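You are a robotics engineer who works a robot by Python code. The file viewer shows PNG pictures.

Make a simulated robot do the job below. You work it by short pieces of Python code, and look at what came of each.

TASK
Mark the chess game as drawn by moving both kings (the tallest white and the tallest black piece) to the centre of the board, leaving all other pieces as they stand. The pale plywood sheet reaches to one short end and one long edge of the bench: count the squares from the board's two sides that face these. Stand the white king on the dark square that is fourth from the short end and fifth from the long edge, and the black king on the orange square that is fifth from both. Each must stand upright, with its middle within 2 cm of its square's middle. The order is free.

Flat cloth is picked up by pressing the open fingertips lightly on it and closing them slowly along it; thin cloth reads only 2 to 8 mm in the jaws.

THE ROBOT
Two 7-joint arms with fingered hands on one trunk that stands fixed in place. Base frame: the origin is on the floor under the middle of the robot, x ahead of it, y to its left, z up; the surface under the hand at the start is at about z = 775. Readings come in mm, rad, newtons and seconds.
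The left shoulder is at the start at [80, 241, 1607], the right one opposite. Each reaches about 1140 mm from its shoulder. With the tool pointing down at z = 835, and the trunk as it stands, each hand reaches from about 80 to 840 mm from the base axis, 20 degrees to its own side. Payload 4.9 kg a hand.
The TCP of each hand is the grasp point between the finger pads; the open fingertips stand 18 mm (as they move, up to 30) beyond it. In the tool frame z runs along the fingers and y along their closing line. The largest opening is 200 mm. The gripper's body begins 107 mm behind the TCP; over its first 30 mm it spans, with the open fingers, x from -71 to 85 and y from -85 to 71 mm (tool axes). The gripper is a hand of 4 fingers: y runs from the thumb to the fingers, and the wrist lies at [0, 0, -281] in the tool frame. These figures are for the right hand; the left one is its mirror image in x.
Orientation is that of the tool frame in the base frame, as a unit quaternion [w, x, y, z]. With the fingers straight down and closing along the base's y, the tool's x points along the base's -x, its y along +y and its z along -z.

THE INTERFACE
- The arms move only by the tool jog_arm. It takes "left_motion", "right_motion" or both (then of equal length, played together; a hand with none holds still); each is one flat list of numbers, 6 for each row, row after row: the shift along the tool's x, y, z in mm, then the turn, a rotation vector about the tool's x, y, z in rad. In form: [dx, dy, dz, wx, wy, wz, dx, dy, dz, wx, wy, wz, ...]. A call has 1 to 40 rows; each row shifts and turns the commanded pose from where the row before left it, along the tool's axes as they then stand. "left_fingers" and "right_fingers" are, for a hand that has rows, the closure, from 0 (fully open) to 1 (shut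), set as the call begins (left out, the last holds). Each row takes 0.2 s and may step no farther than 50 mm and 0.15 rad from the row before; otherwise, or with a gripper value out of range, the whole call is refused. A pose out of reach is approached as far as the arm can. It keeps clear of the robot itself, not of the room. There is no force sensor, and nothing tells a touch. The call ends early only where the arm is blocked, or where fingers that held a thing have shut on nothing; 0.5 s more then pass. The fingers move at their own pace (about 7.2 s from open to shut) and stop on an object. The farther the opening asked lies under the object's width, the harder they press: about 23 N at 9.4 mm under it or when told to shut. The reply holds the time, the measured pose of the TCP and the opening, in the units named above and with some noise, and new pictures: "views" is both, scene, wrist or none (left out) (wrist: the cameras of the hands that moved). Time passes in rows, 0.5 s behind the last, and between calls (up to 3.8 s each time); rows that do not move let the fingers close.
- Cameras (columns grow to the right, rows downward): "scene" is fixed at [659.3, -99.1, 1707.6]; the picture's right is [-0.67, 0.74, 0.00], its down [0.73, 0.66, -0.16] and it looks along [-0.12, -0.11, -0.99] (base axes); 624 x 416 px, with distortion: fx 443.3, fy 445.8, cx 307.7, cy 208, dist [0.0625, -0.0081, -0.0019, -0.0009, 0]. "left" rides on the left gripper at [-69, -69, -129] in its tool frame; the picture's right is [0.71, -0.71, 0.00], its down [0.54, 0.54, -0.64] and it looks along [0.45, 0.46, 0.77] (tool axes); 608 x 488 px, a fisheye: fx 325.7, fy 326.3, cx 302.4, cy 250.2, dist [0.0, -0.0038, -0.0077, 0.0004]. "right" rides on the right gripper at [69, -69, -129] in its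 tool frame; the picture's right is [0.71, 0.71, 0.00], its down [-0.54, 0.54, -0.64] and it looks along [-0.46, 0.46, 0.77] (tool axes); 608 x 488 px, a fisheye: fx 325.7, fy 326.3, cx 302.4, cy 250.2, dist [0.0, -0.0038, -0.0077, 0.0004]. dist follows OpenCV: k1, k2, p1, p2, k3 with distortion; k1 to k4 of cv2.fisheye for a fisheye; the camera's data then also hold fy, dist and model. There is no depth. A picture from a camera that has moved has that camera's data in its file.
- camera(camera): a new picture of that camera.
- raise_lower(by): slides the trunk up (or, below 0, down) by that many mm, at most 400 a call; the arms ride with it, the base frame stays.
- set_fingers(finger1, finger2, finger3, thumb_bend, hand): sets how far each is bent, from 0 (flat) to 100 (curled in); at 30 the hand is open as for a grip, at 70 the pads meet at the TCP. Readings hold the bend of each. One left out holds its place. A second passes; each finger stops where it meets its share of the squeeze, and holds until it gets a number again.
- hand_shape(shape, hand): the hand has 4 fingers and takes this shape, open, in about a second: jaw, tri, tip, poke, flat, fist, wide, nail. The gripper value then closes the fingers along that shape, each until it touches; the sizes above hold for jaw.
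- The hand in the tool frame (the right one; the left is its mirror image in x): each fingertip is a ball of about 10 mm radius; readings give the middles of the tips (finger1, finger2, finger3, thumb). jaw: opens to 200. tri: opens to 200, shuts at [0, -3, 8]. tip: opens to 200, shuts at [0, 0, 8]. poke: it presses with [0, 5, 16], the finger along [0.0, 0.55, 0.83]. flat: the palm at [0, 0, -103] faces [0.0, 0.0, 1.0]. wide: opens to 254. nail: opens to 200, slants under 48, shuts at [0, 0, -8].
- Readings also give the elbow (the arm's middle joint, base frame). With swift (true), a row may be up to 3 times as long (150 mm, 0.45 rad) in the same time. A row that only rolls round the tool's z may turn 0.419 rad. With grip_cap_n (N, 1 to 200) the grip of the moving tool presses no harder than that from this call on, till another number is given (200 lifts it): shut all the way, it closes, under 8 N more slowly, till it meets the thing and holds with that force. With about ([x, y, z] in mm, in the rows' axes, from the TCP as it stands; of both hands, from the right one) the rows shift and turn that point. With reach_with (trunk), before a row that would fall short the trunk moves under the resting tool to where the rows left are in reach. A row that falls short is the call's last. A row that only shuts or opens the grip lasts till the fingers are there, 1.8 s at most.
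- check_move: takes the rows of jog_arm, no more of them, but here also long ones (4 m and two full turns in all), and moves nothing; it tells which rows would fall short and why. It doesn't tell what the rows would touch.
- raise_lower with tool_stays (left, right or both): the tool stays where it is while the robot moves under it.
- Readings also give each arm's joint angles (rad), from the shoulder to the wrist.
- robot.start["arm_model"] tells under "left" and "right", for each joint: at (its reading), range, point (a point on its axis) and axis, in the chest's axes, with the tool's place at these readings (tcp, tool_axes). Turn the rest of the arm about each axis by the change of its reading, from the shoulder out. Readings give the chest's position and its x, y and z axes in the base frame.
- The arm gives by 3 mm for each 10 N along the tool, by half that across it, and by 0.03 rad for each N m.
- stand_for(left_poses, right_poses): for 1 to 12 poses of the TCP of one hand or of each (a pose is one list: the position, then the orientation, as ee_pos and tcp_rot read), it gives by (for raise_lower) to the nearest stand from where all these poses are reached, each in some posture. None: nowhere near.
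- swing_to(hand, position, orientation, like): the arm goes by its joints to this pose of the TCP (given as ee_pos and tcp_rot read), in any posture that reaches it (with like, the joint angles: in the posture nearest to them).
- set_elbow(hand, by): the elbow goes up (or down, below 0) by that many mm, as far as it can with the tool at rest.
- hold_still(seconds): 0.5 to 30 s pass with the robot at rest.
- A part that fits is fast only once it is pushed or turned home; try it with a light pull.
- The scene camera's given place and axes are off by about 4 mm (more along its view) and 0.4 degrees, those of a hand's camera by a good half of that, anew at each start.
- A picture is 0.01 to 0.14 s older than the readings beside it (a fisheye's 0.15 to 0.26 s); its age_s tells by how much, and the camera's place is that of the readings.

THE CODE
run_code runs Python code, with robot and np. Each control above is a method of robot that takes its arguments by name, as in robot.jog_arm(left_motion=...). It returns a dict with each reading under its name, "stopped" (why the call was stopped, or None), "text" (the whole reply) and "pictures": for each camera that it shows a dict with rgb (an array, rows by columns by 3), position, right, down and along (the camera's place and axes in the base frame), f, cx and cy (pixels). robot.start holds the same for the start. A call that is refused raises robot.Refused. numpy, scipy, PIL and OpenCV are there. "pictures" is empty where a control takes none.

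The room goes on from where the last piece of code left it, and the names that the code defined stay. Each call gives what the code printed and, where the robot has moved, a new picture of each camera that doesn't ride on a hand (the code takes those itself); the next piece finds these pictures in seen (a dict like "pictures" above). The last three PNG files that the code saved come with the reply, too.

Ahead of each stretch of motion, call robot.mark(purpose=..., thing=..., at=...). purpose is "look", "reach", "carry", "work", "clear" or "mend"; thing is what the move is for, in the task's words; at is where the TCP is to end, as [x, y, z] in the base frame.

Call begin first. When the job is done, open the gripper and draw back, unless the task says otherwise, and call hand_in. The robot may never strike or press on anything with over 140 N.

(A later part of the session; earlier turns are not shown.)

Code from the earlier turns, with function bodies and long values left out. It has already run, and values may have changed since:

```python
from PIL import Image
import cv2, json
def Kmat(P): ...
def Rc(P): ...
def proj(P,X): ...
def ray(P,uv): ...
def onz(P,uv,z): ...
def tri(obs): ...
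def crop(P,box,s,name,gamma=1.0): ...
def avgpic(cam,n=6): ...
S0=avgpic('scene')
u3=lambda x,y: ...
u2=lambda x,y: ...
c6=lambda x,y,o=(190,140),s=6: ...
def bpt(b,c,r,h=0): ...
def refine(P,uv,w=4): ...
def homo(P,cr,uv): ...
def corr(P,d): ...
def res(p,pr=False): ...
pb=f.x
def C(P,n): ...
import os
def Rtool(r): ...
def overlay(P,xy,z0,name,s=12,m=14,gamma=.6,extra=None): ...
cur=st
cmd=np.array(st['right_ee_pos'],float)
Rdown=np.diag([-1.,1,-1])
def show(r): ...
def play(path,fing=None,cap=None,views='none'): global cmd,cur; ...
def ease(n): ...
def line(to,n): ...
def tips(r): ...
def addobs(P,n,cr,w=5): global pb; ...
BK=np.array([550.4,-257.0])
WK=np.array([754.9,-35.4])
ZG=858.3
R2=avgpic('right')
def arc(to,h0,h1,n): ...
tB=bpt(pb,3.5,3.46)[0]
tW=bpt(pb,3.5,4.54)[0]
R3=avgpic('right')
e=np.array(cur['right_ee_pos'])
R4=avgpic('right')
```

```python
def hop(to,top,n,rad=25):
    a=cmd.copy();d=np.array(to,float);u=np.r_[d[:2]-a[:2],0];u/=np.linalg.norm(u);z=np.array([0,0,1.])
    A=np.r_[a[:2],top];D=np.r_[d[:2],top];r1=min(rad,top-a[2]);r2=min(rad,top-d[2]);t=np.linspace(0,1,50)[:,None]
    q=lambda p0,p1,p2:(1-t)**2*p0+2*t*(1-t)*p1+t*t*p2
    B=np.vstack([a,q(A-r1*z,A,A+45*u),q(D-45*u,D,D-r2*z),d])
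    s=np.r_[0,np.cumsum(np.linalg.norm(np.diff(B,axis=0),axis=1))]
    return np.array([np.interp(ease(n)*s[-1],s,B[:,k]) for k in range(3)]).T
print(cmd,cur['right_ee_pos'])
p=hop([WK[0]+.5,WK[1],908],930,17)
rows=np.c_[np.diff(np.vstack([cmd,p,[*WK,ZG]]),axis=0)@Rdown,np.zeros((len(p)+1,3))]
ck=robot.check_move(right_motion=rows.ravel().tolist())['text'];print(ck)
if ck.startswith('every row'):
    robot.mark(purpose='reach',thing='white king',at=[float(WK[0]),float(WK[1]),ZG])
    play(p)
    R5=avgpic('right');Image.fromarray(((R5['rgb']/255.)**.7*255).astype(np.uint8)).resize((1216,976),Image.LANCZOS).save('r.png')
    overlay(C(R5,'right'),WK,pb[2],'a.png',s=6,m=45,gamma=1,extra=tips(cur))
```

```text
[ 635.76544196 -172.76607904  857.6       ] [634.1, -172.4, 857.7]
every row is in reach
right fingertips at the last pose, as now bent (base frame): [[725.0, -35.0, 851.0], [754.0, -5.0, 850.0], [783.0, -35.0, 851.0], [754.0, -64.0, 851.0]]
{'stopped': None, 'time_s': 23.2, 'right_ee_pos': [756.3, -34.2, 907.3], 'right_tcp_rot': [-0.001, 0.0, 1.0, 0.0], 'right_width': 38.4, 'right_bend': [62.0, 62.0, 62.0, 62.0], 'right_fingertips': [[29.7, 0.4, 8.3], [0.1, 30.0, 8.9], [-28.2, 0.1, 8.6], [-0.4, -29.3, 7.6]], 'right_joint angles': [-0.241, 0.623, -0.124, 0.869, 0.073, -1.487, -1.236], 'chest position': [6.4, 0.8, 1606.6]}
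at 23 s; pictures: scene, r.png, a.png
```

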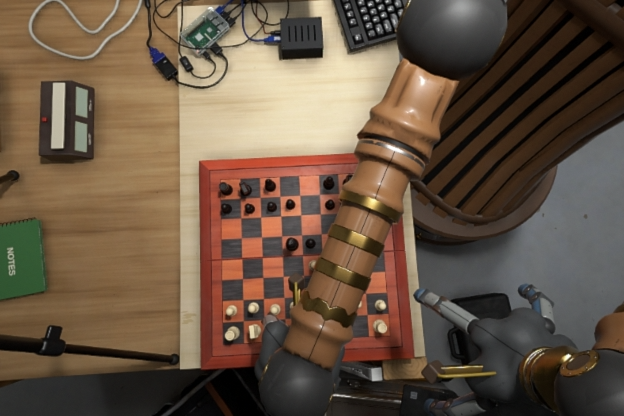

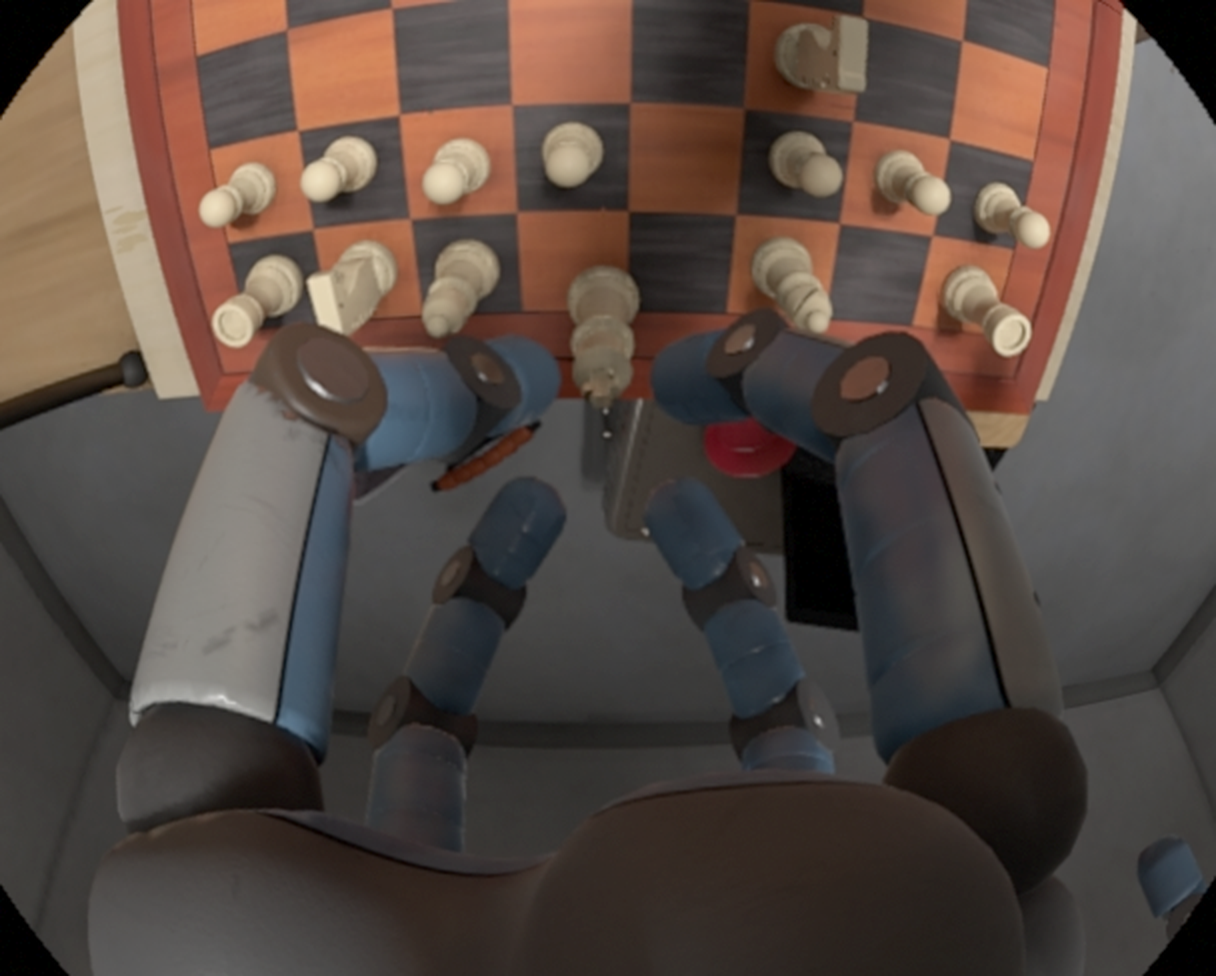

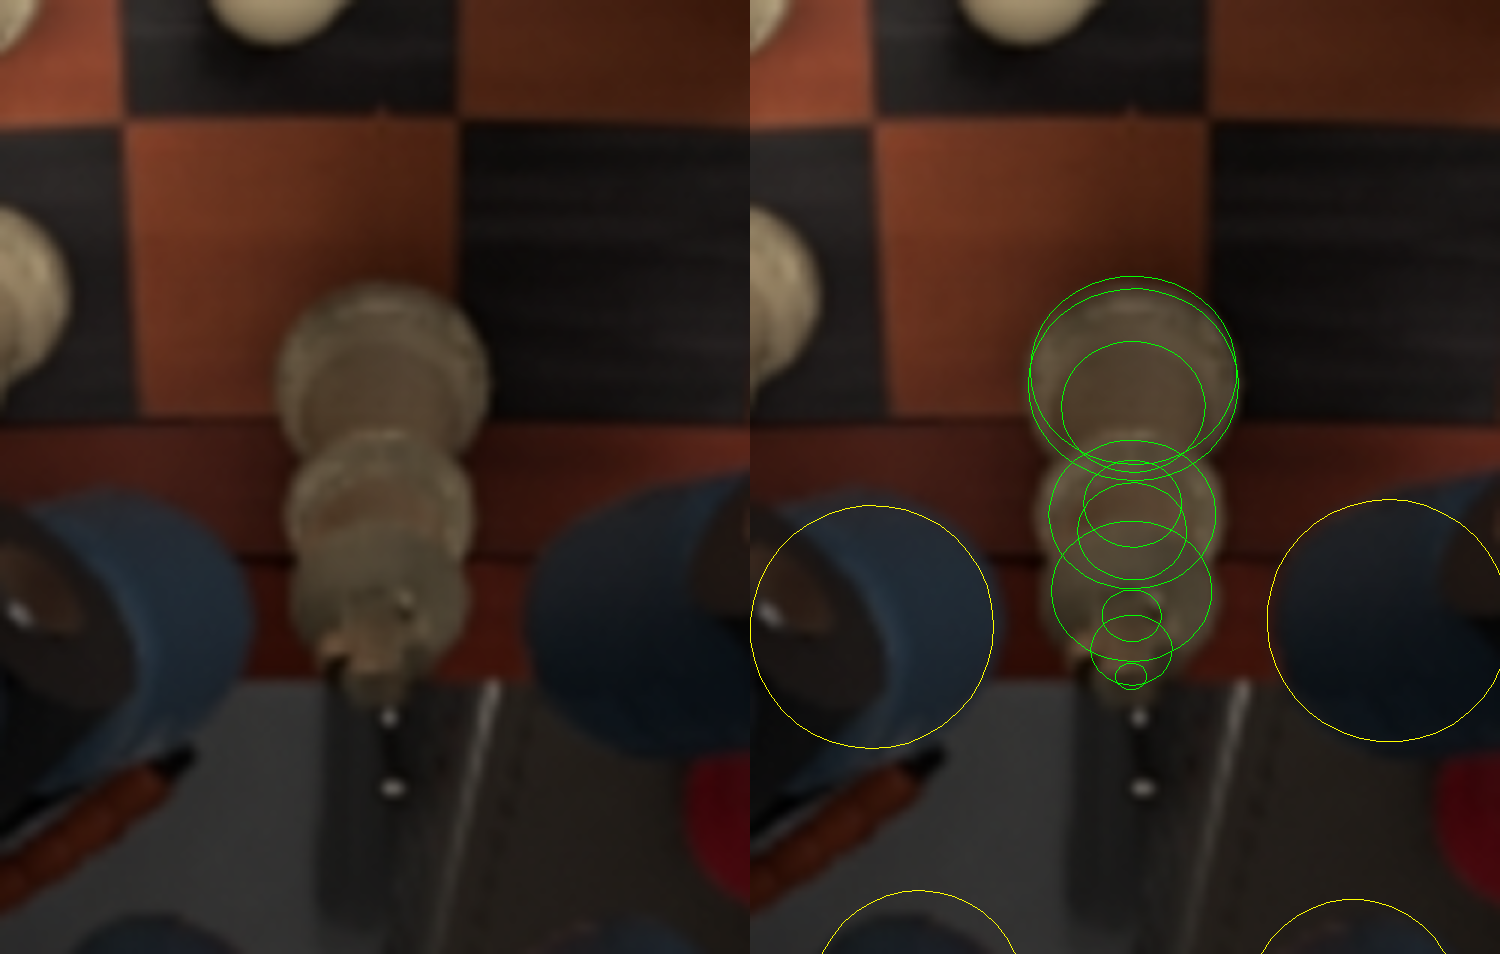

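```python
play(line([WK[0]+.3,WK[1],859.3],7))
play(np.tile(cmd,(4,1)),fing=1.0,cap=8)
R6=avgpic('right');Image.fromarray(((R6['rgb']/255.)**.7*255).astype(np.uint8)).resize((1216,976),Image.LANCZOS).save('r.png')
overlay(C(R6,'right'),WK,pb[2],'a.png',s=6,m=35,gamma=.8,extra=tips(cur));print(tips(cur))
```

```text
{'stopped': None, 'time_s': 25.7, 'right_ee_pos': [754.9, -34.0, 859.2], 'right_tcp_rot': [-0.001, 0.0, 1.0, 0.0], 'right_width': 38.4, 'right_bend': [62.0, 62.0, 62.0, 62.0], 'right_fingertips': [[29.7, 0.4, 8.3], [0.1, 30.0, 8.9], [-28.2, 0.1, 8.6], [-0.4, -29.3, 7.6]], 'right_joint angles': [-0.251, 0.672, -0.126, 0.661, 0.08, -1.328, -1.241], 'chest position': [6.4, 0.7, 1606.6]}
{'stopped': None, 'time_s': 27.9, 'right_ee_pos': [755.0, -33.8, 859.2], 'right_tcp_rot': [-0.001, 0.0, 1.0, 0.0], 'right_width': 12.2, 'right_bend': [68.0, 68.0, 68.0, 67.0], 'right_fingertips': [[15.6, -0.5, 7.9], [-0.5, 15.2, 8.0], [-15.3, 0.3, 7.5], [0.9, -15.4, 7.5]], 'right_joint angles': [-0.251, 0.672, -0.126, 0.661, 0.08, -1.328, -1.239], 'chest position': [6.4, 0.8, 1606.6]}
[[739.38423122 -34.3        851.33121577]
 [755.48399902 -18.6        851.199016  ]
 [770.28496942 -33.5        851.66941503]
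 [754.08500181 -49.2        851.701815  ]]
at 28 s; pictures: scene, r.png, a.png
```

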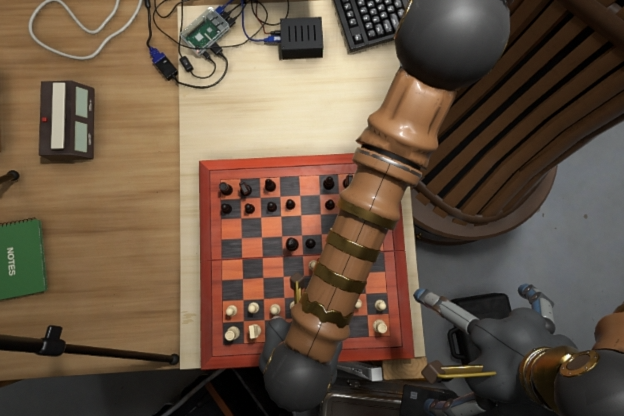

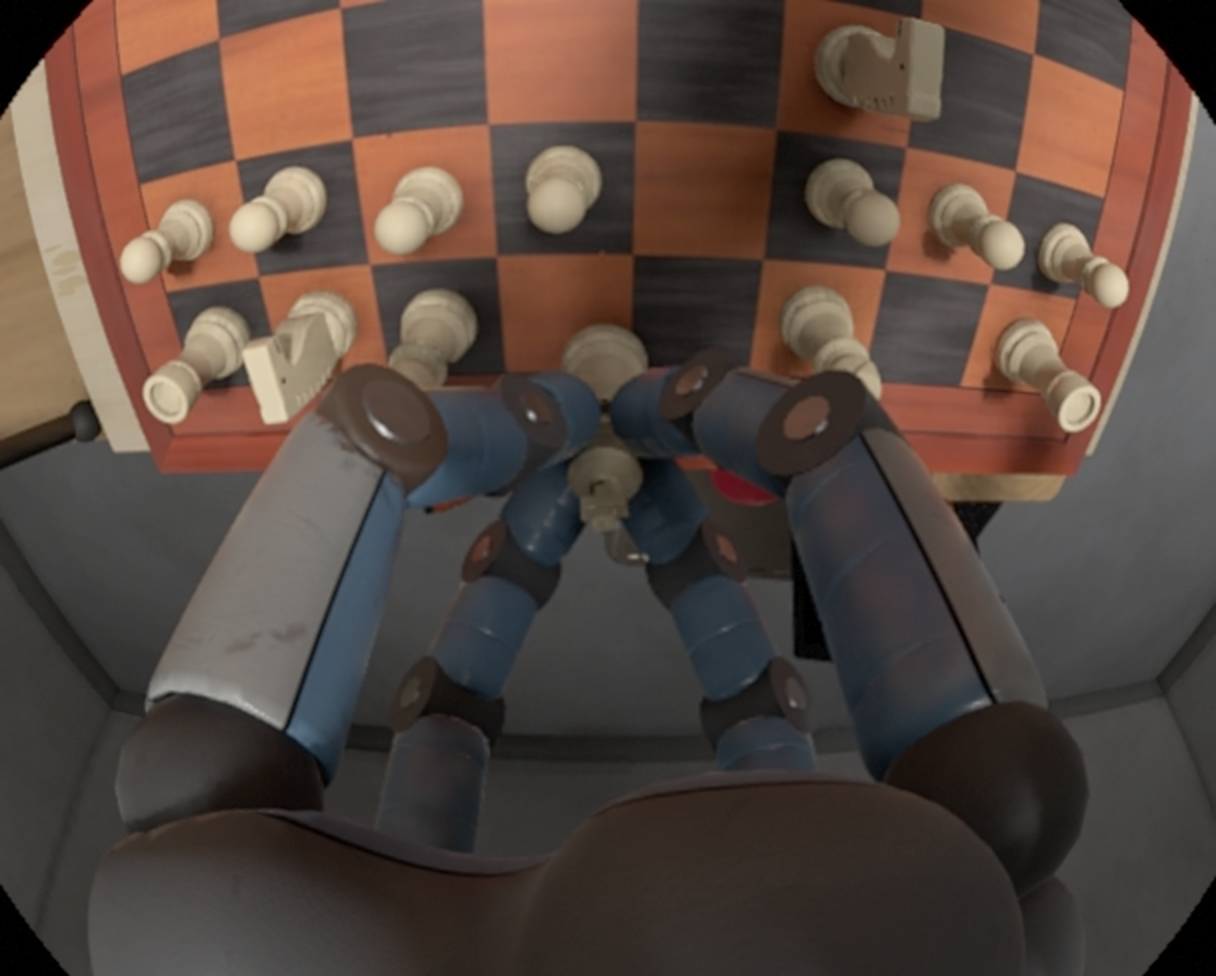

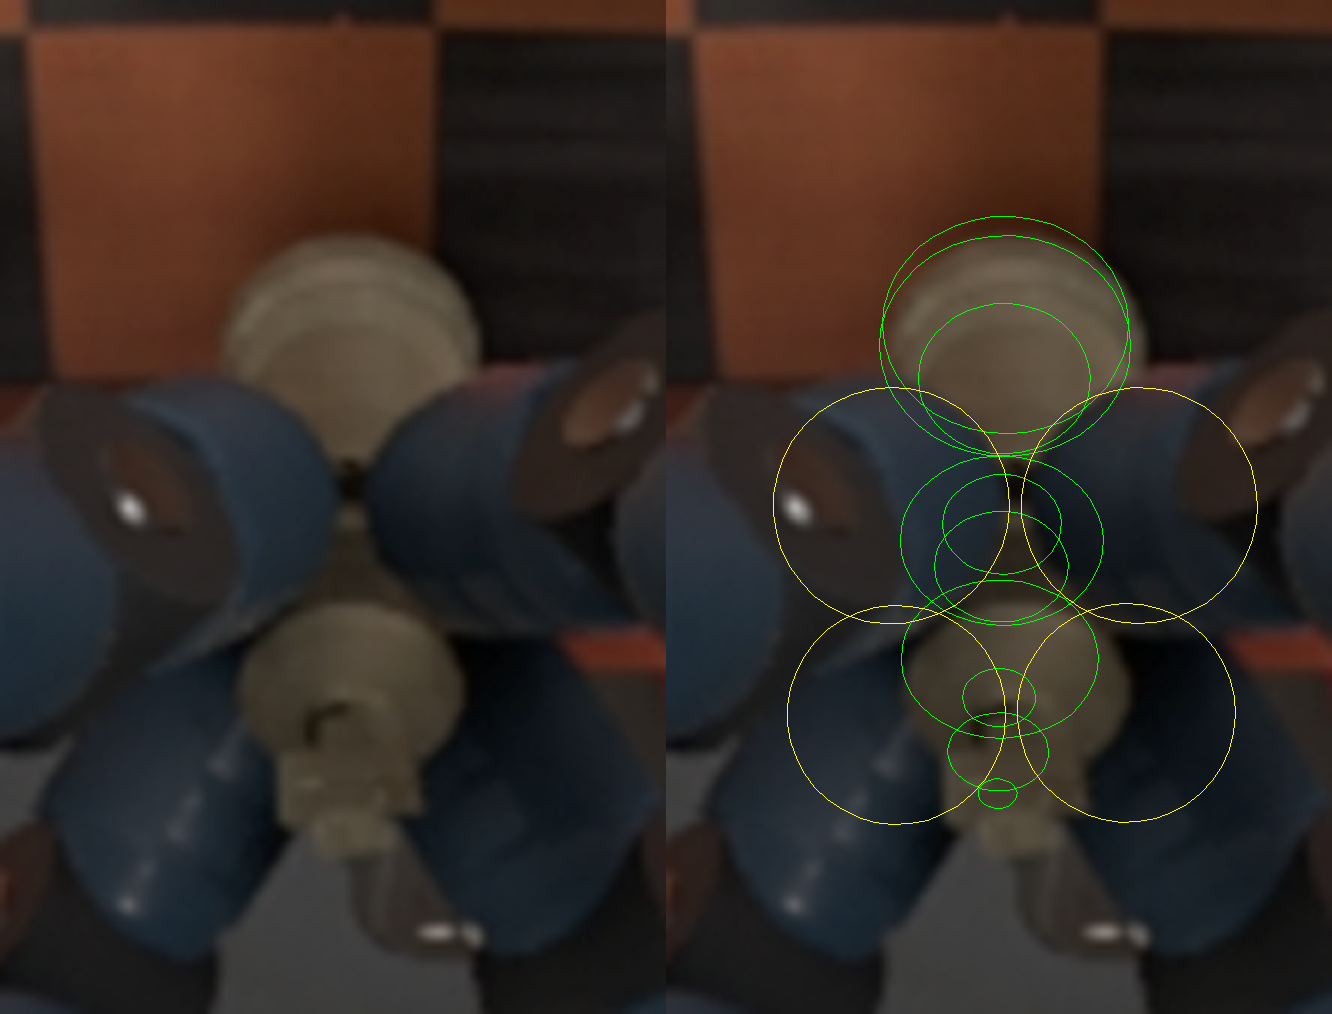

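```python
robot.mark(purpose='carry',thing='white king',at=[float(tW[0]),float(tW[1]),ZG])
play(arc([tW[0]+.6,tW[1],ZG+10],92,75,18))
R7=avgpic('right');Image.fromarray(((R7['rgb']/255.)**.7*255).astype(np.uint8)).resize((1216,976),Image.LANCZOS).save('r.png')
e=np.array(cur['right_ee_pos'])
overlay(C(R7,'right'),e[:2],pb[2]+e[2]-859.2,'a.png',s=6,m=35,extra=tips(cur))
```

```text
{'stopped': None, 'time_s': 32.6, 'right_ee_pos': [667.9, -137.9, 870.1], 'right_tcp_rot': [-0.001, 0.0, 1.0, 0.0], 'right_width': 12.2, 'right_bend': [68.0, 68.0, 68.0, 67.0], 'right_fingertips': [[15.6, -0.5, 7.9], [-0.5, 15.2, 8.0], [-15.3, 0.3, 7.5], [0.9, -15.4, 7.5]], 'right_joint angles': [-0.089, 0.321, -0.12, 1.248, 0.038, -1.566, -1.368], 'chest position': [5.8, -0.1, 1605.8]}
at 33 s; pictures: scene, r.png, a.png
```

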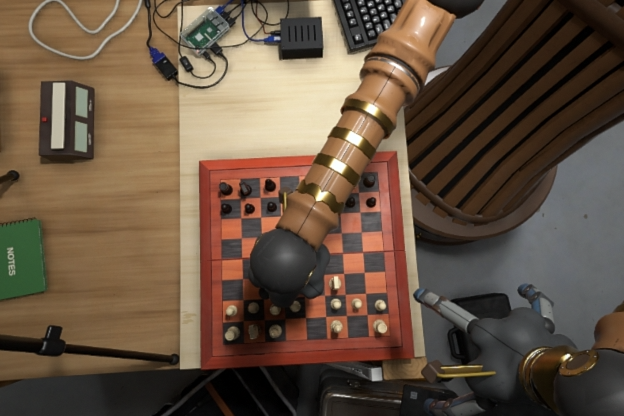

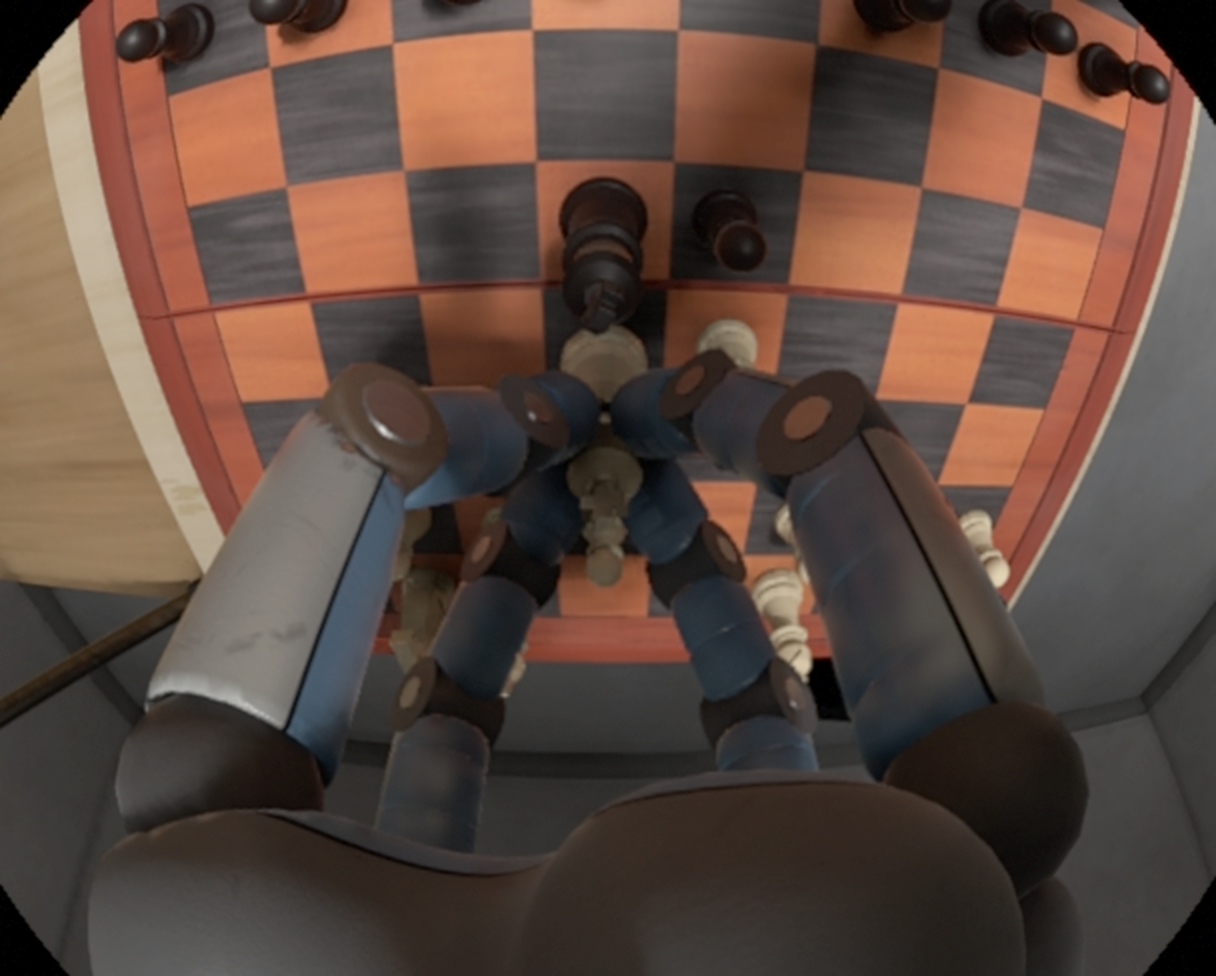

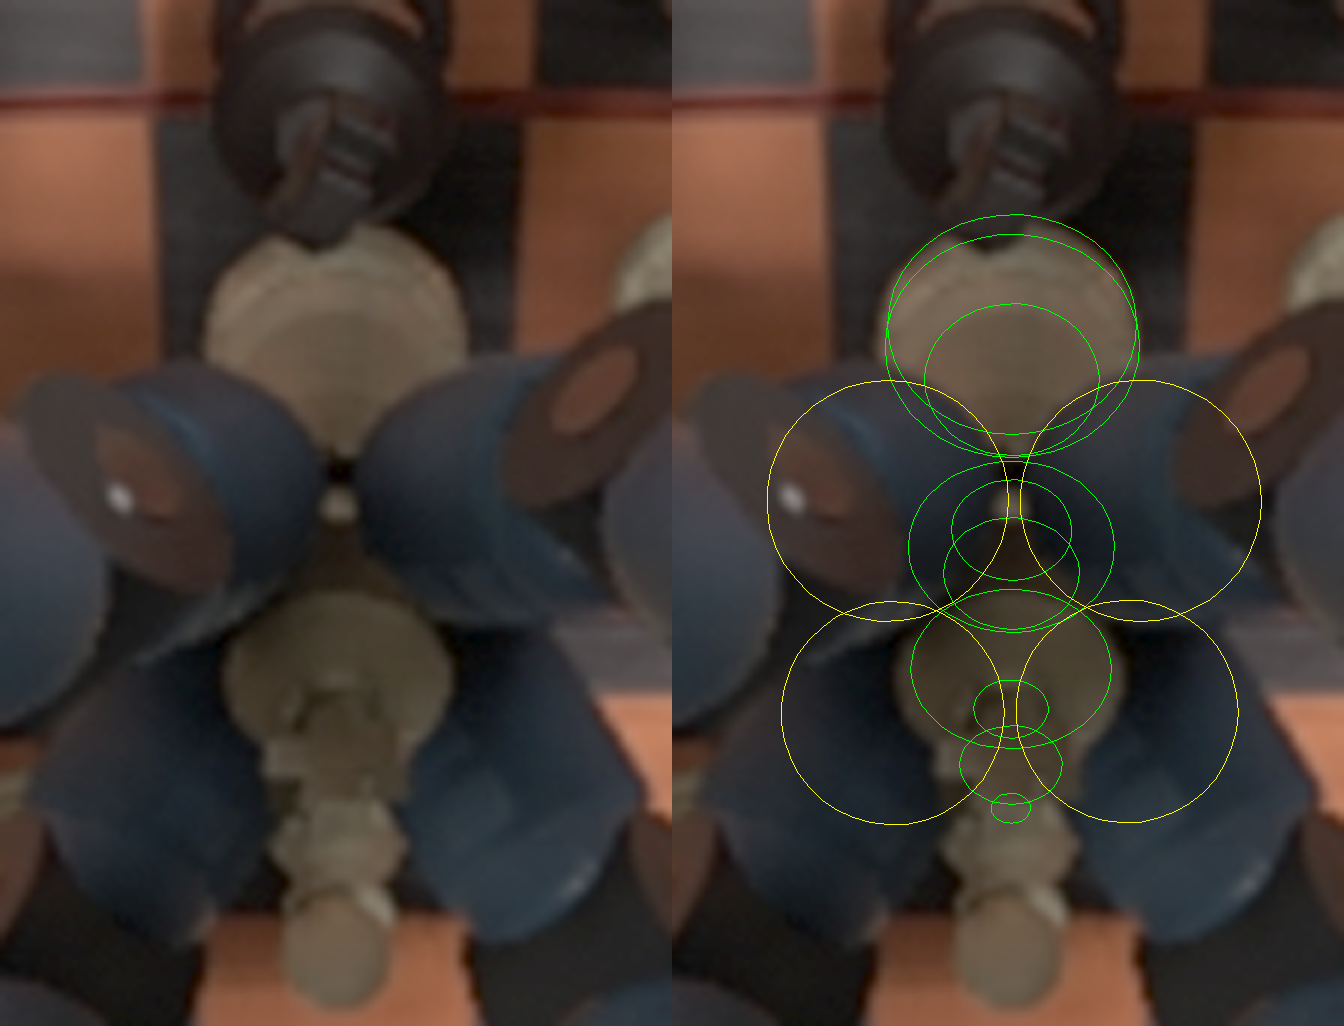

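```python
play(line(cmd+[-.3,-.3,-10.8],4))
robot.mark(purpose='clear',thing='white king',at=[550.,-400.,1000.])
play(np.tile(cmd,(2,1)),fing=0.81)
R8=avgpic('right');Image.fromarray(((R8['rgb']/255.)**.7*255).astype(np.uint8)).resize((1216,976),Image.LANCZOS).save('r.png')
overlay(C(R8,'right'),bpt(pb,3.5,4.5)[0][:2],pb[2],'a.png',s=6,m=35,extra=tips(cur))
```

```text
{'stopped': None, 'time_s': 33.7, 'right_ee_pos': [666.9, -139.2, 860.2], 'right_tcp_rot': [-0.001, 0.0, 1.0, 0.0], 'right_width': 12.2, 'right_bend': [68.0, 68.0, 68.0, 67.0], 'right_fingertips': [[15.6, -0.5, 7.9], [-0.5, 15.2, 8.0], [-15.3, 0.3, 7.5], [0.9, -15.4, 7.5]], 'right_joint angles': [-0.087, 0.323, -0.12, 1.222, 0.038, -1.541, -1.368], 'chest position': [5.7, -0.1, 1605.9]}
{'stopped': None, 'time_s': 35.3, 'right_ee_pos': [666.6, -140.0, 858.3], 'right_tcp_rot': [-0.001, 0.0, 1.0, 0.0], 'right_width': 38.0, 'right_bend': [62.0, 63.0, 63.0, 62.0], 'right_fingertips': [[28.8, 0.4, 8.1], [-0.3, 28.1, 7.6], [-28.5, -0.1, 8.7], [0.5, -29.0, 7.2]], 'right_joint angles': [-0.087, 0.323, -0.12, 1.218, 0.038, -1.538, -1.37], 'chest position': [5.8, -0.1, 1605.8]}
at 35 s; pictures: scene, r.png, a.png
```

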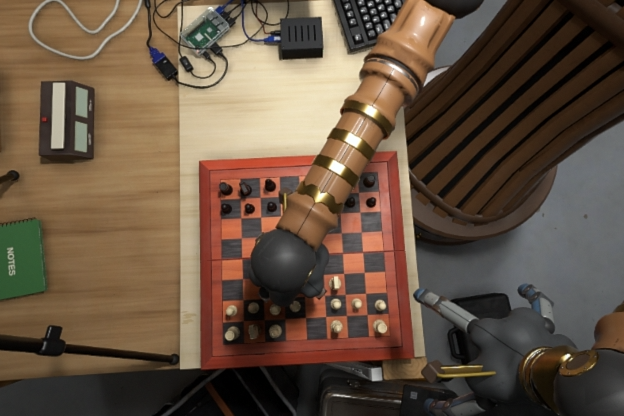

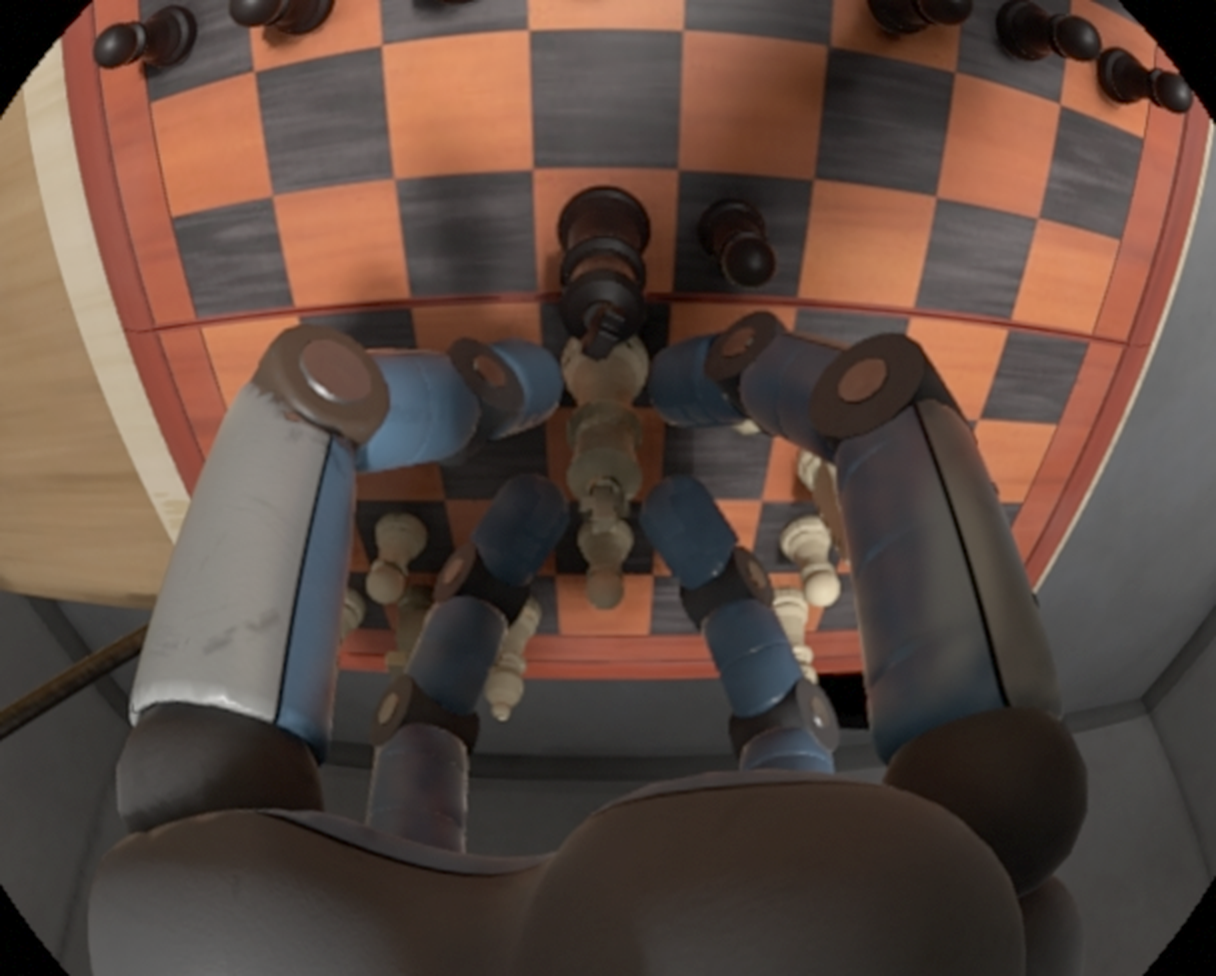

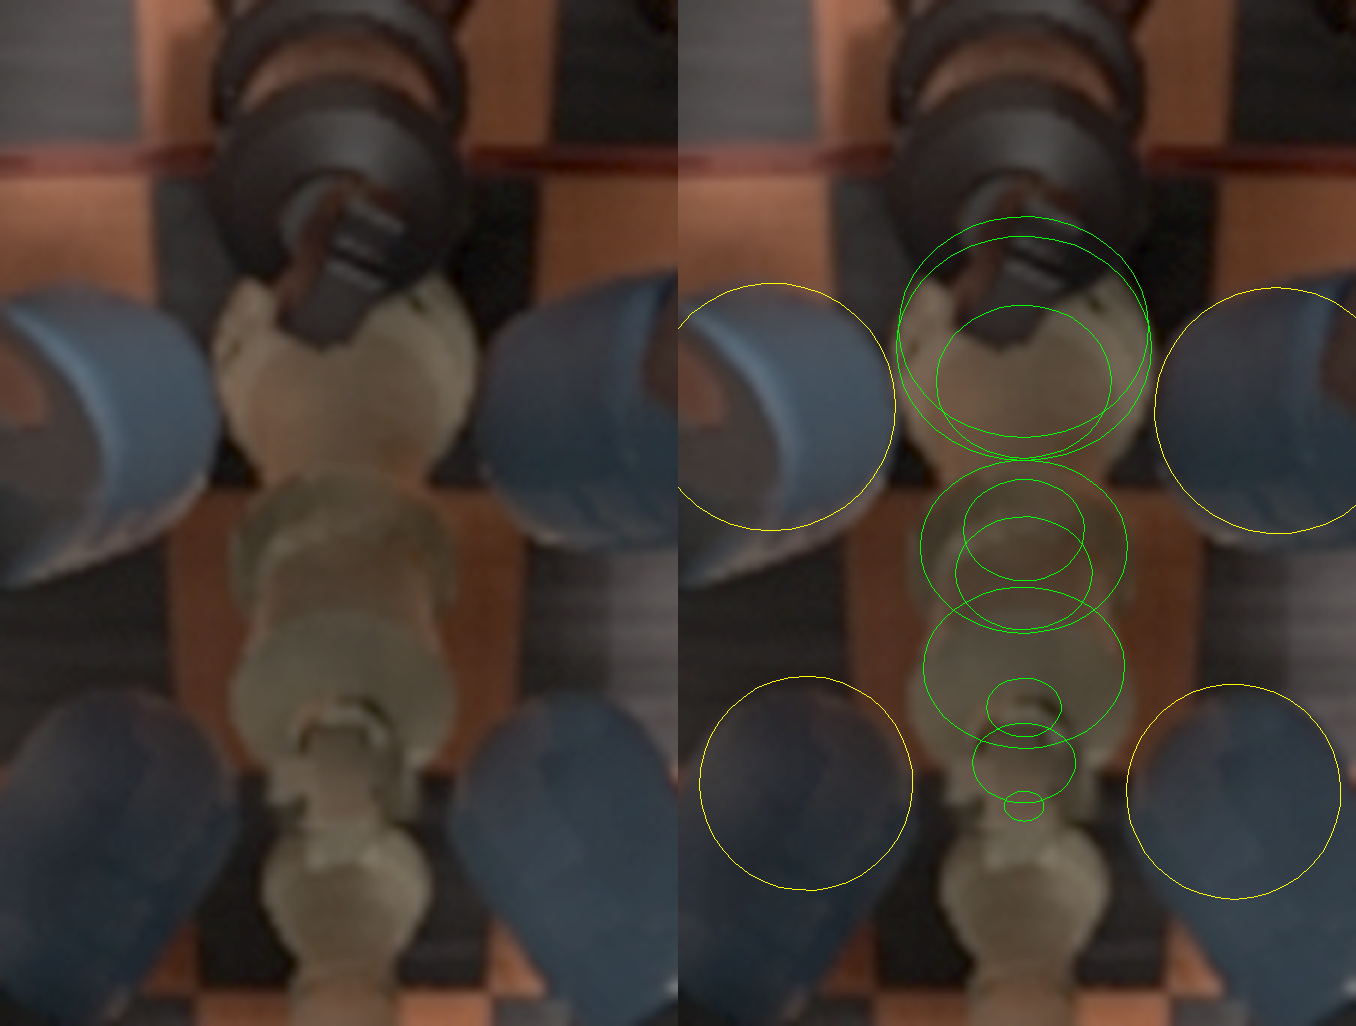

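```python
robot.mark(purpose='clear',thing='white king',at=[550.,-420.,985.])
play(line(cmd+[0,0,70],6))
play(arc([550,-420,985],55,0,20),fing=0.0)
S9=avgpic('scene');R9=avgpic('right')
crop(S0,(190,140,430,380),4,'a.png',.8);crop(S9,(190,140,430,380),4,'b.png',.8)
W=Image.new('RGB',(1920,960));W.paste(Image.open('a.png'),(0,0));W.paste(Image.open('b.png'),(960,0));os.remove('a.png');os.remove('b.png')
W=np.array(W)
for r_ in(3.5,4.5):
    c=bpt(pb,3.5,r_)[0];t=np.linspace(0,6.283,40);u=proj(C(S9,'scene'),c+20*np.c_[np.cos(t),np.sin(t),0*t])
    cv2.polylines(W,[((u-[190,140]+.5)*4+[960,0]).astype(np.int32)],True,(0,255,0),1)
Image.fromarray(W).save('w.png');crop(R9,(240,140,540,400),4,'r.png',.7)
```

```text
{'stopped': None, 'time_s': 37.0, 'right_ee_pos': [667.8, -138.8, 929.9], 'right_tcp_rot': [-0.001, 0.0, 1.0, 0.0], 'right_width': 38.0, 'right_bend': [62.0, 63.0, 63.0, 62.0], 'right_fingertips': [[28.8, 0.4, 8.1], [-0.3, 28.1, 7.6], [-28.5, -0.1, 8.7], [0.5, -29.0, 7.2]], 'right_joint angles': [-0.08, 0.316, -0.124, 1.401, 0.038, -1.71, -1.367], 'chest position': [5.8, -0.0, 1605.8]}
{'stopped': None, 'time_s': 41.4, 'right_ee_pos': [548.5, -420.7, 986.1], 'right_tcp_rot': [-0.001, 0.0, 1.0, 0.0], 'right_width': 199.9, 'right_bend': [30.0, 30.0, 30.0, 30.0], 'right_fingertips': [[109.6, 0.0, 8.2], [0.3, 110.5, 8.4], [-110.1, -0.5, 8.1], [0.1, -110.1, 8.8]], 'right_joint angles': [0.304, 0.126, 0.068, 1.792, -0.007, -1.916, -1.946], 'chest position': [5.9, -1.3, 1606.8]}
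at 41 s; pictures: scene, w.png, r.png
```

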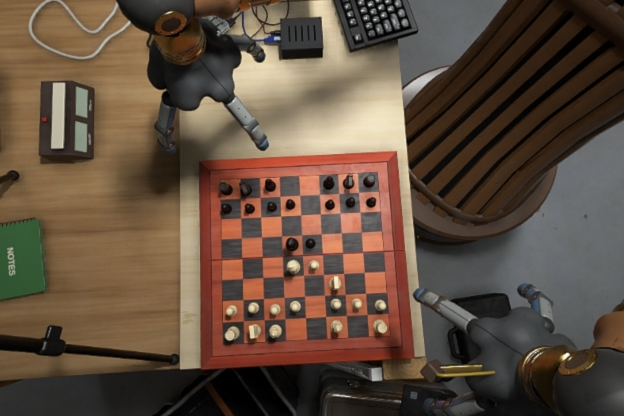

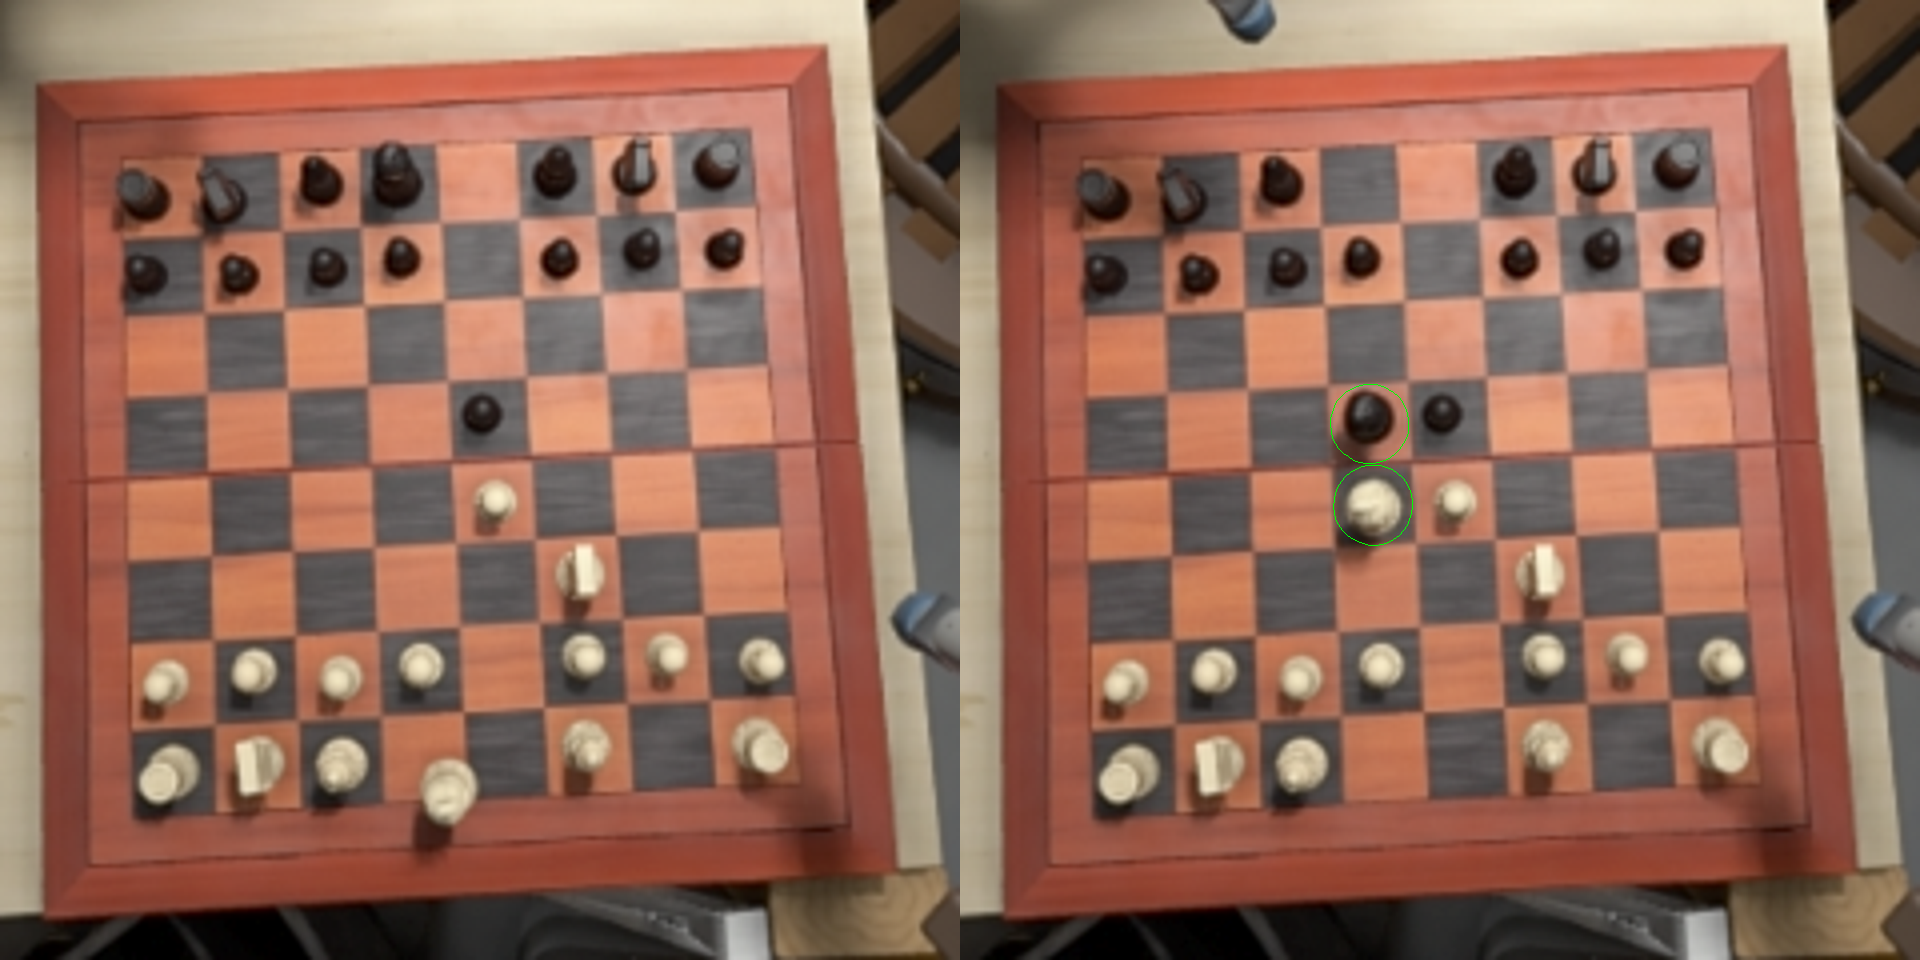

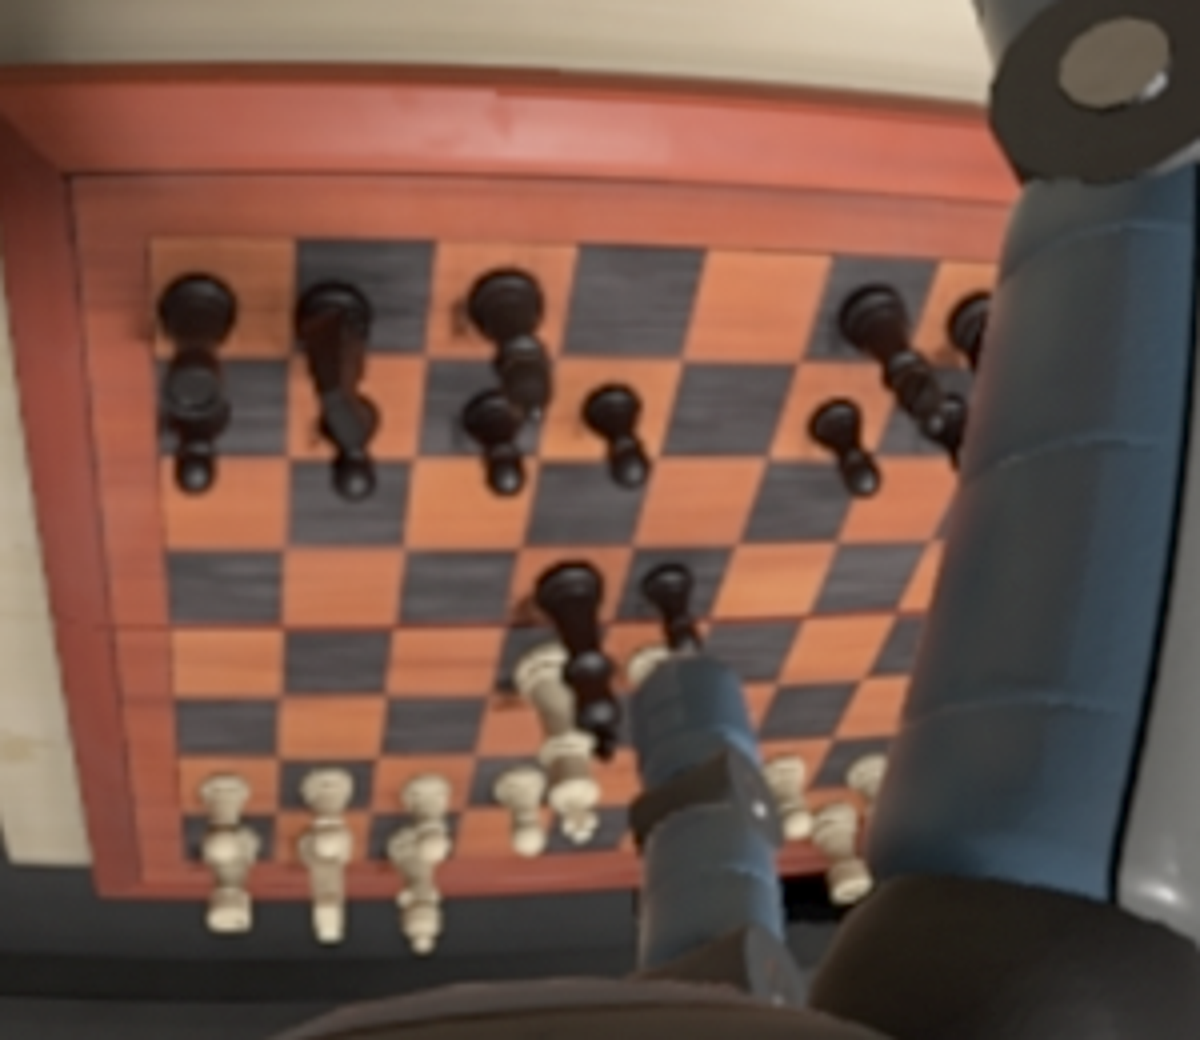

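Request:
hand_in()

```text
Handed in.
```

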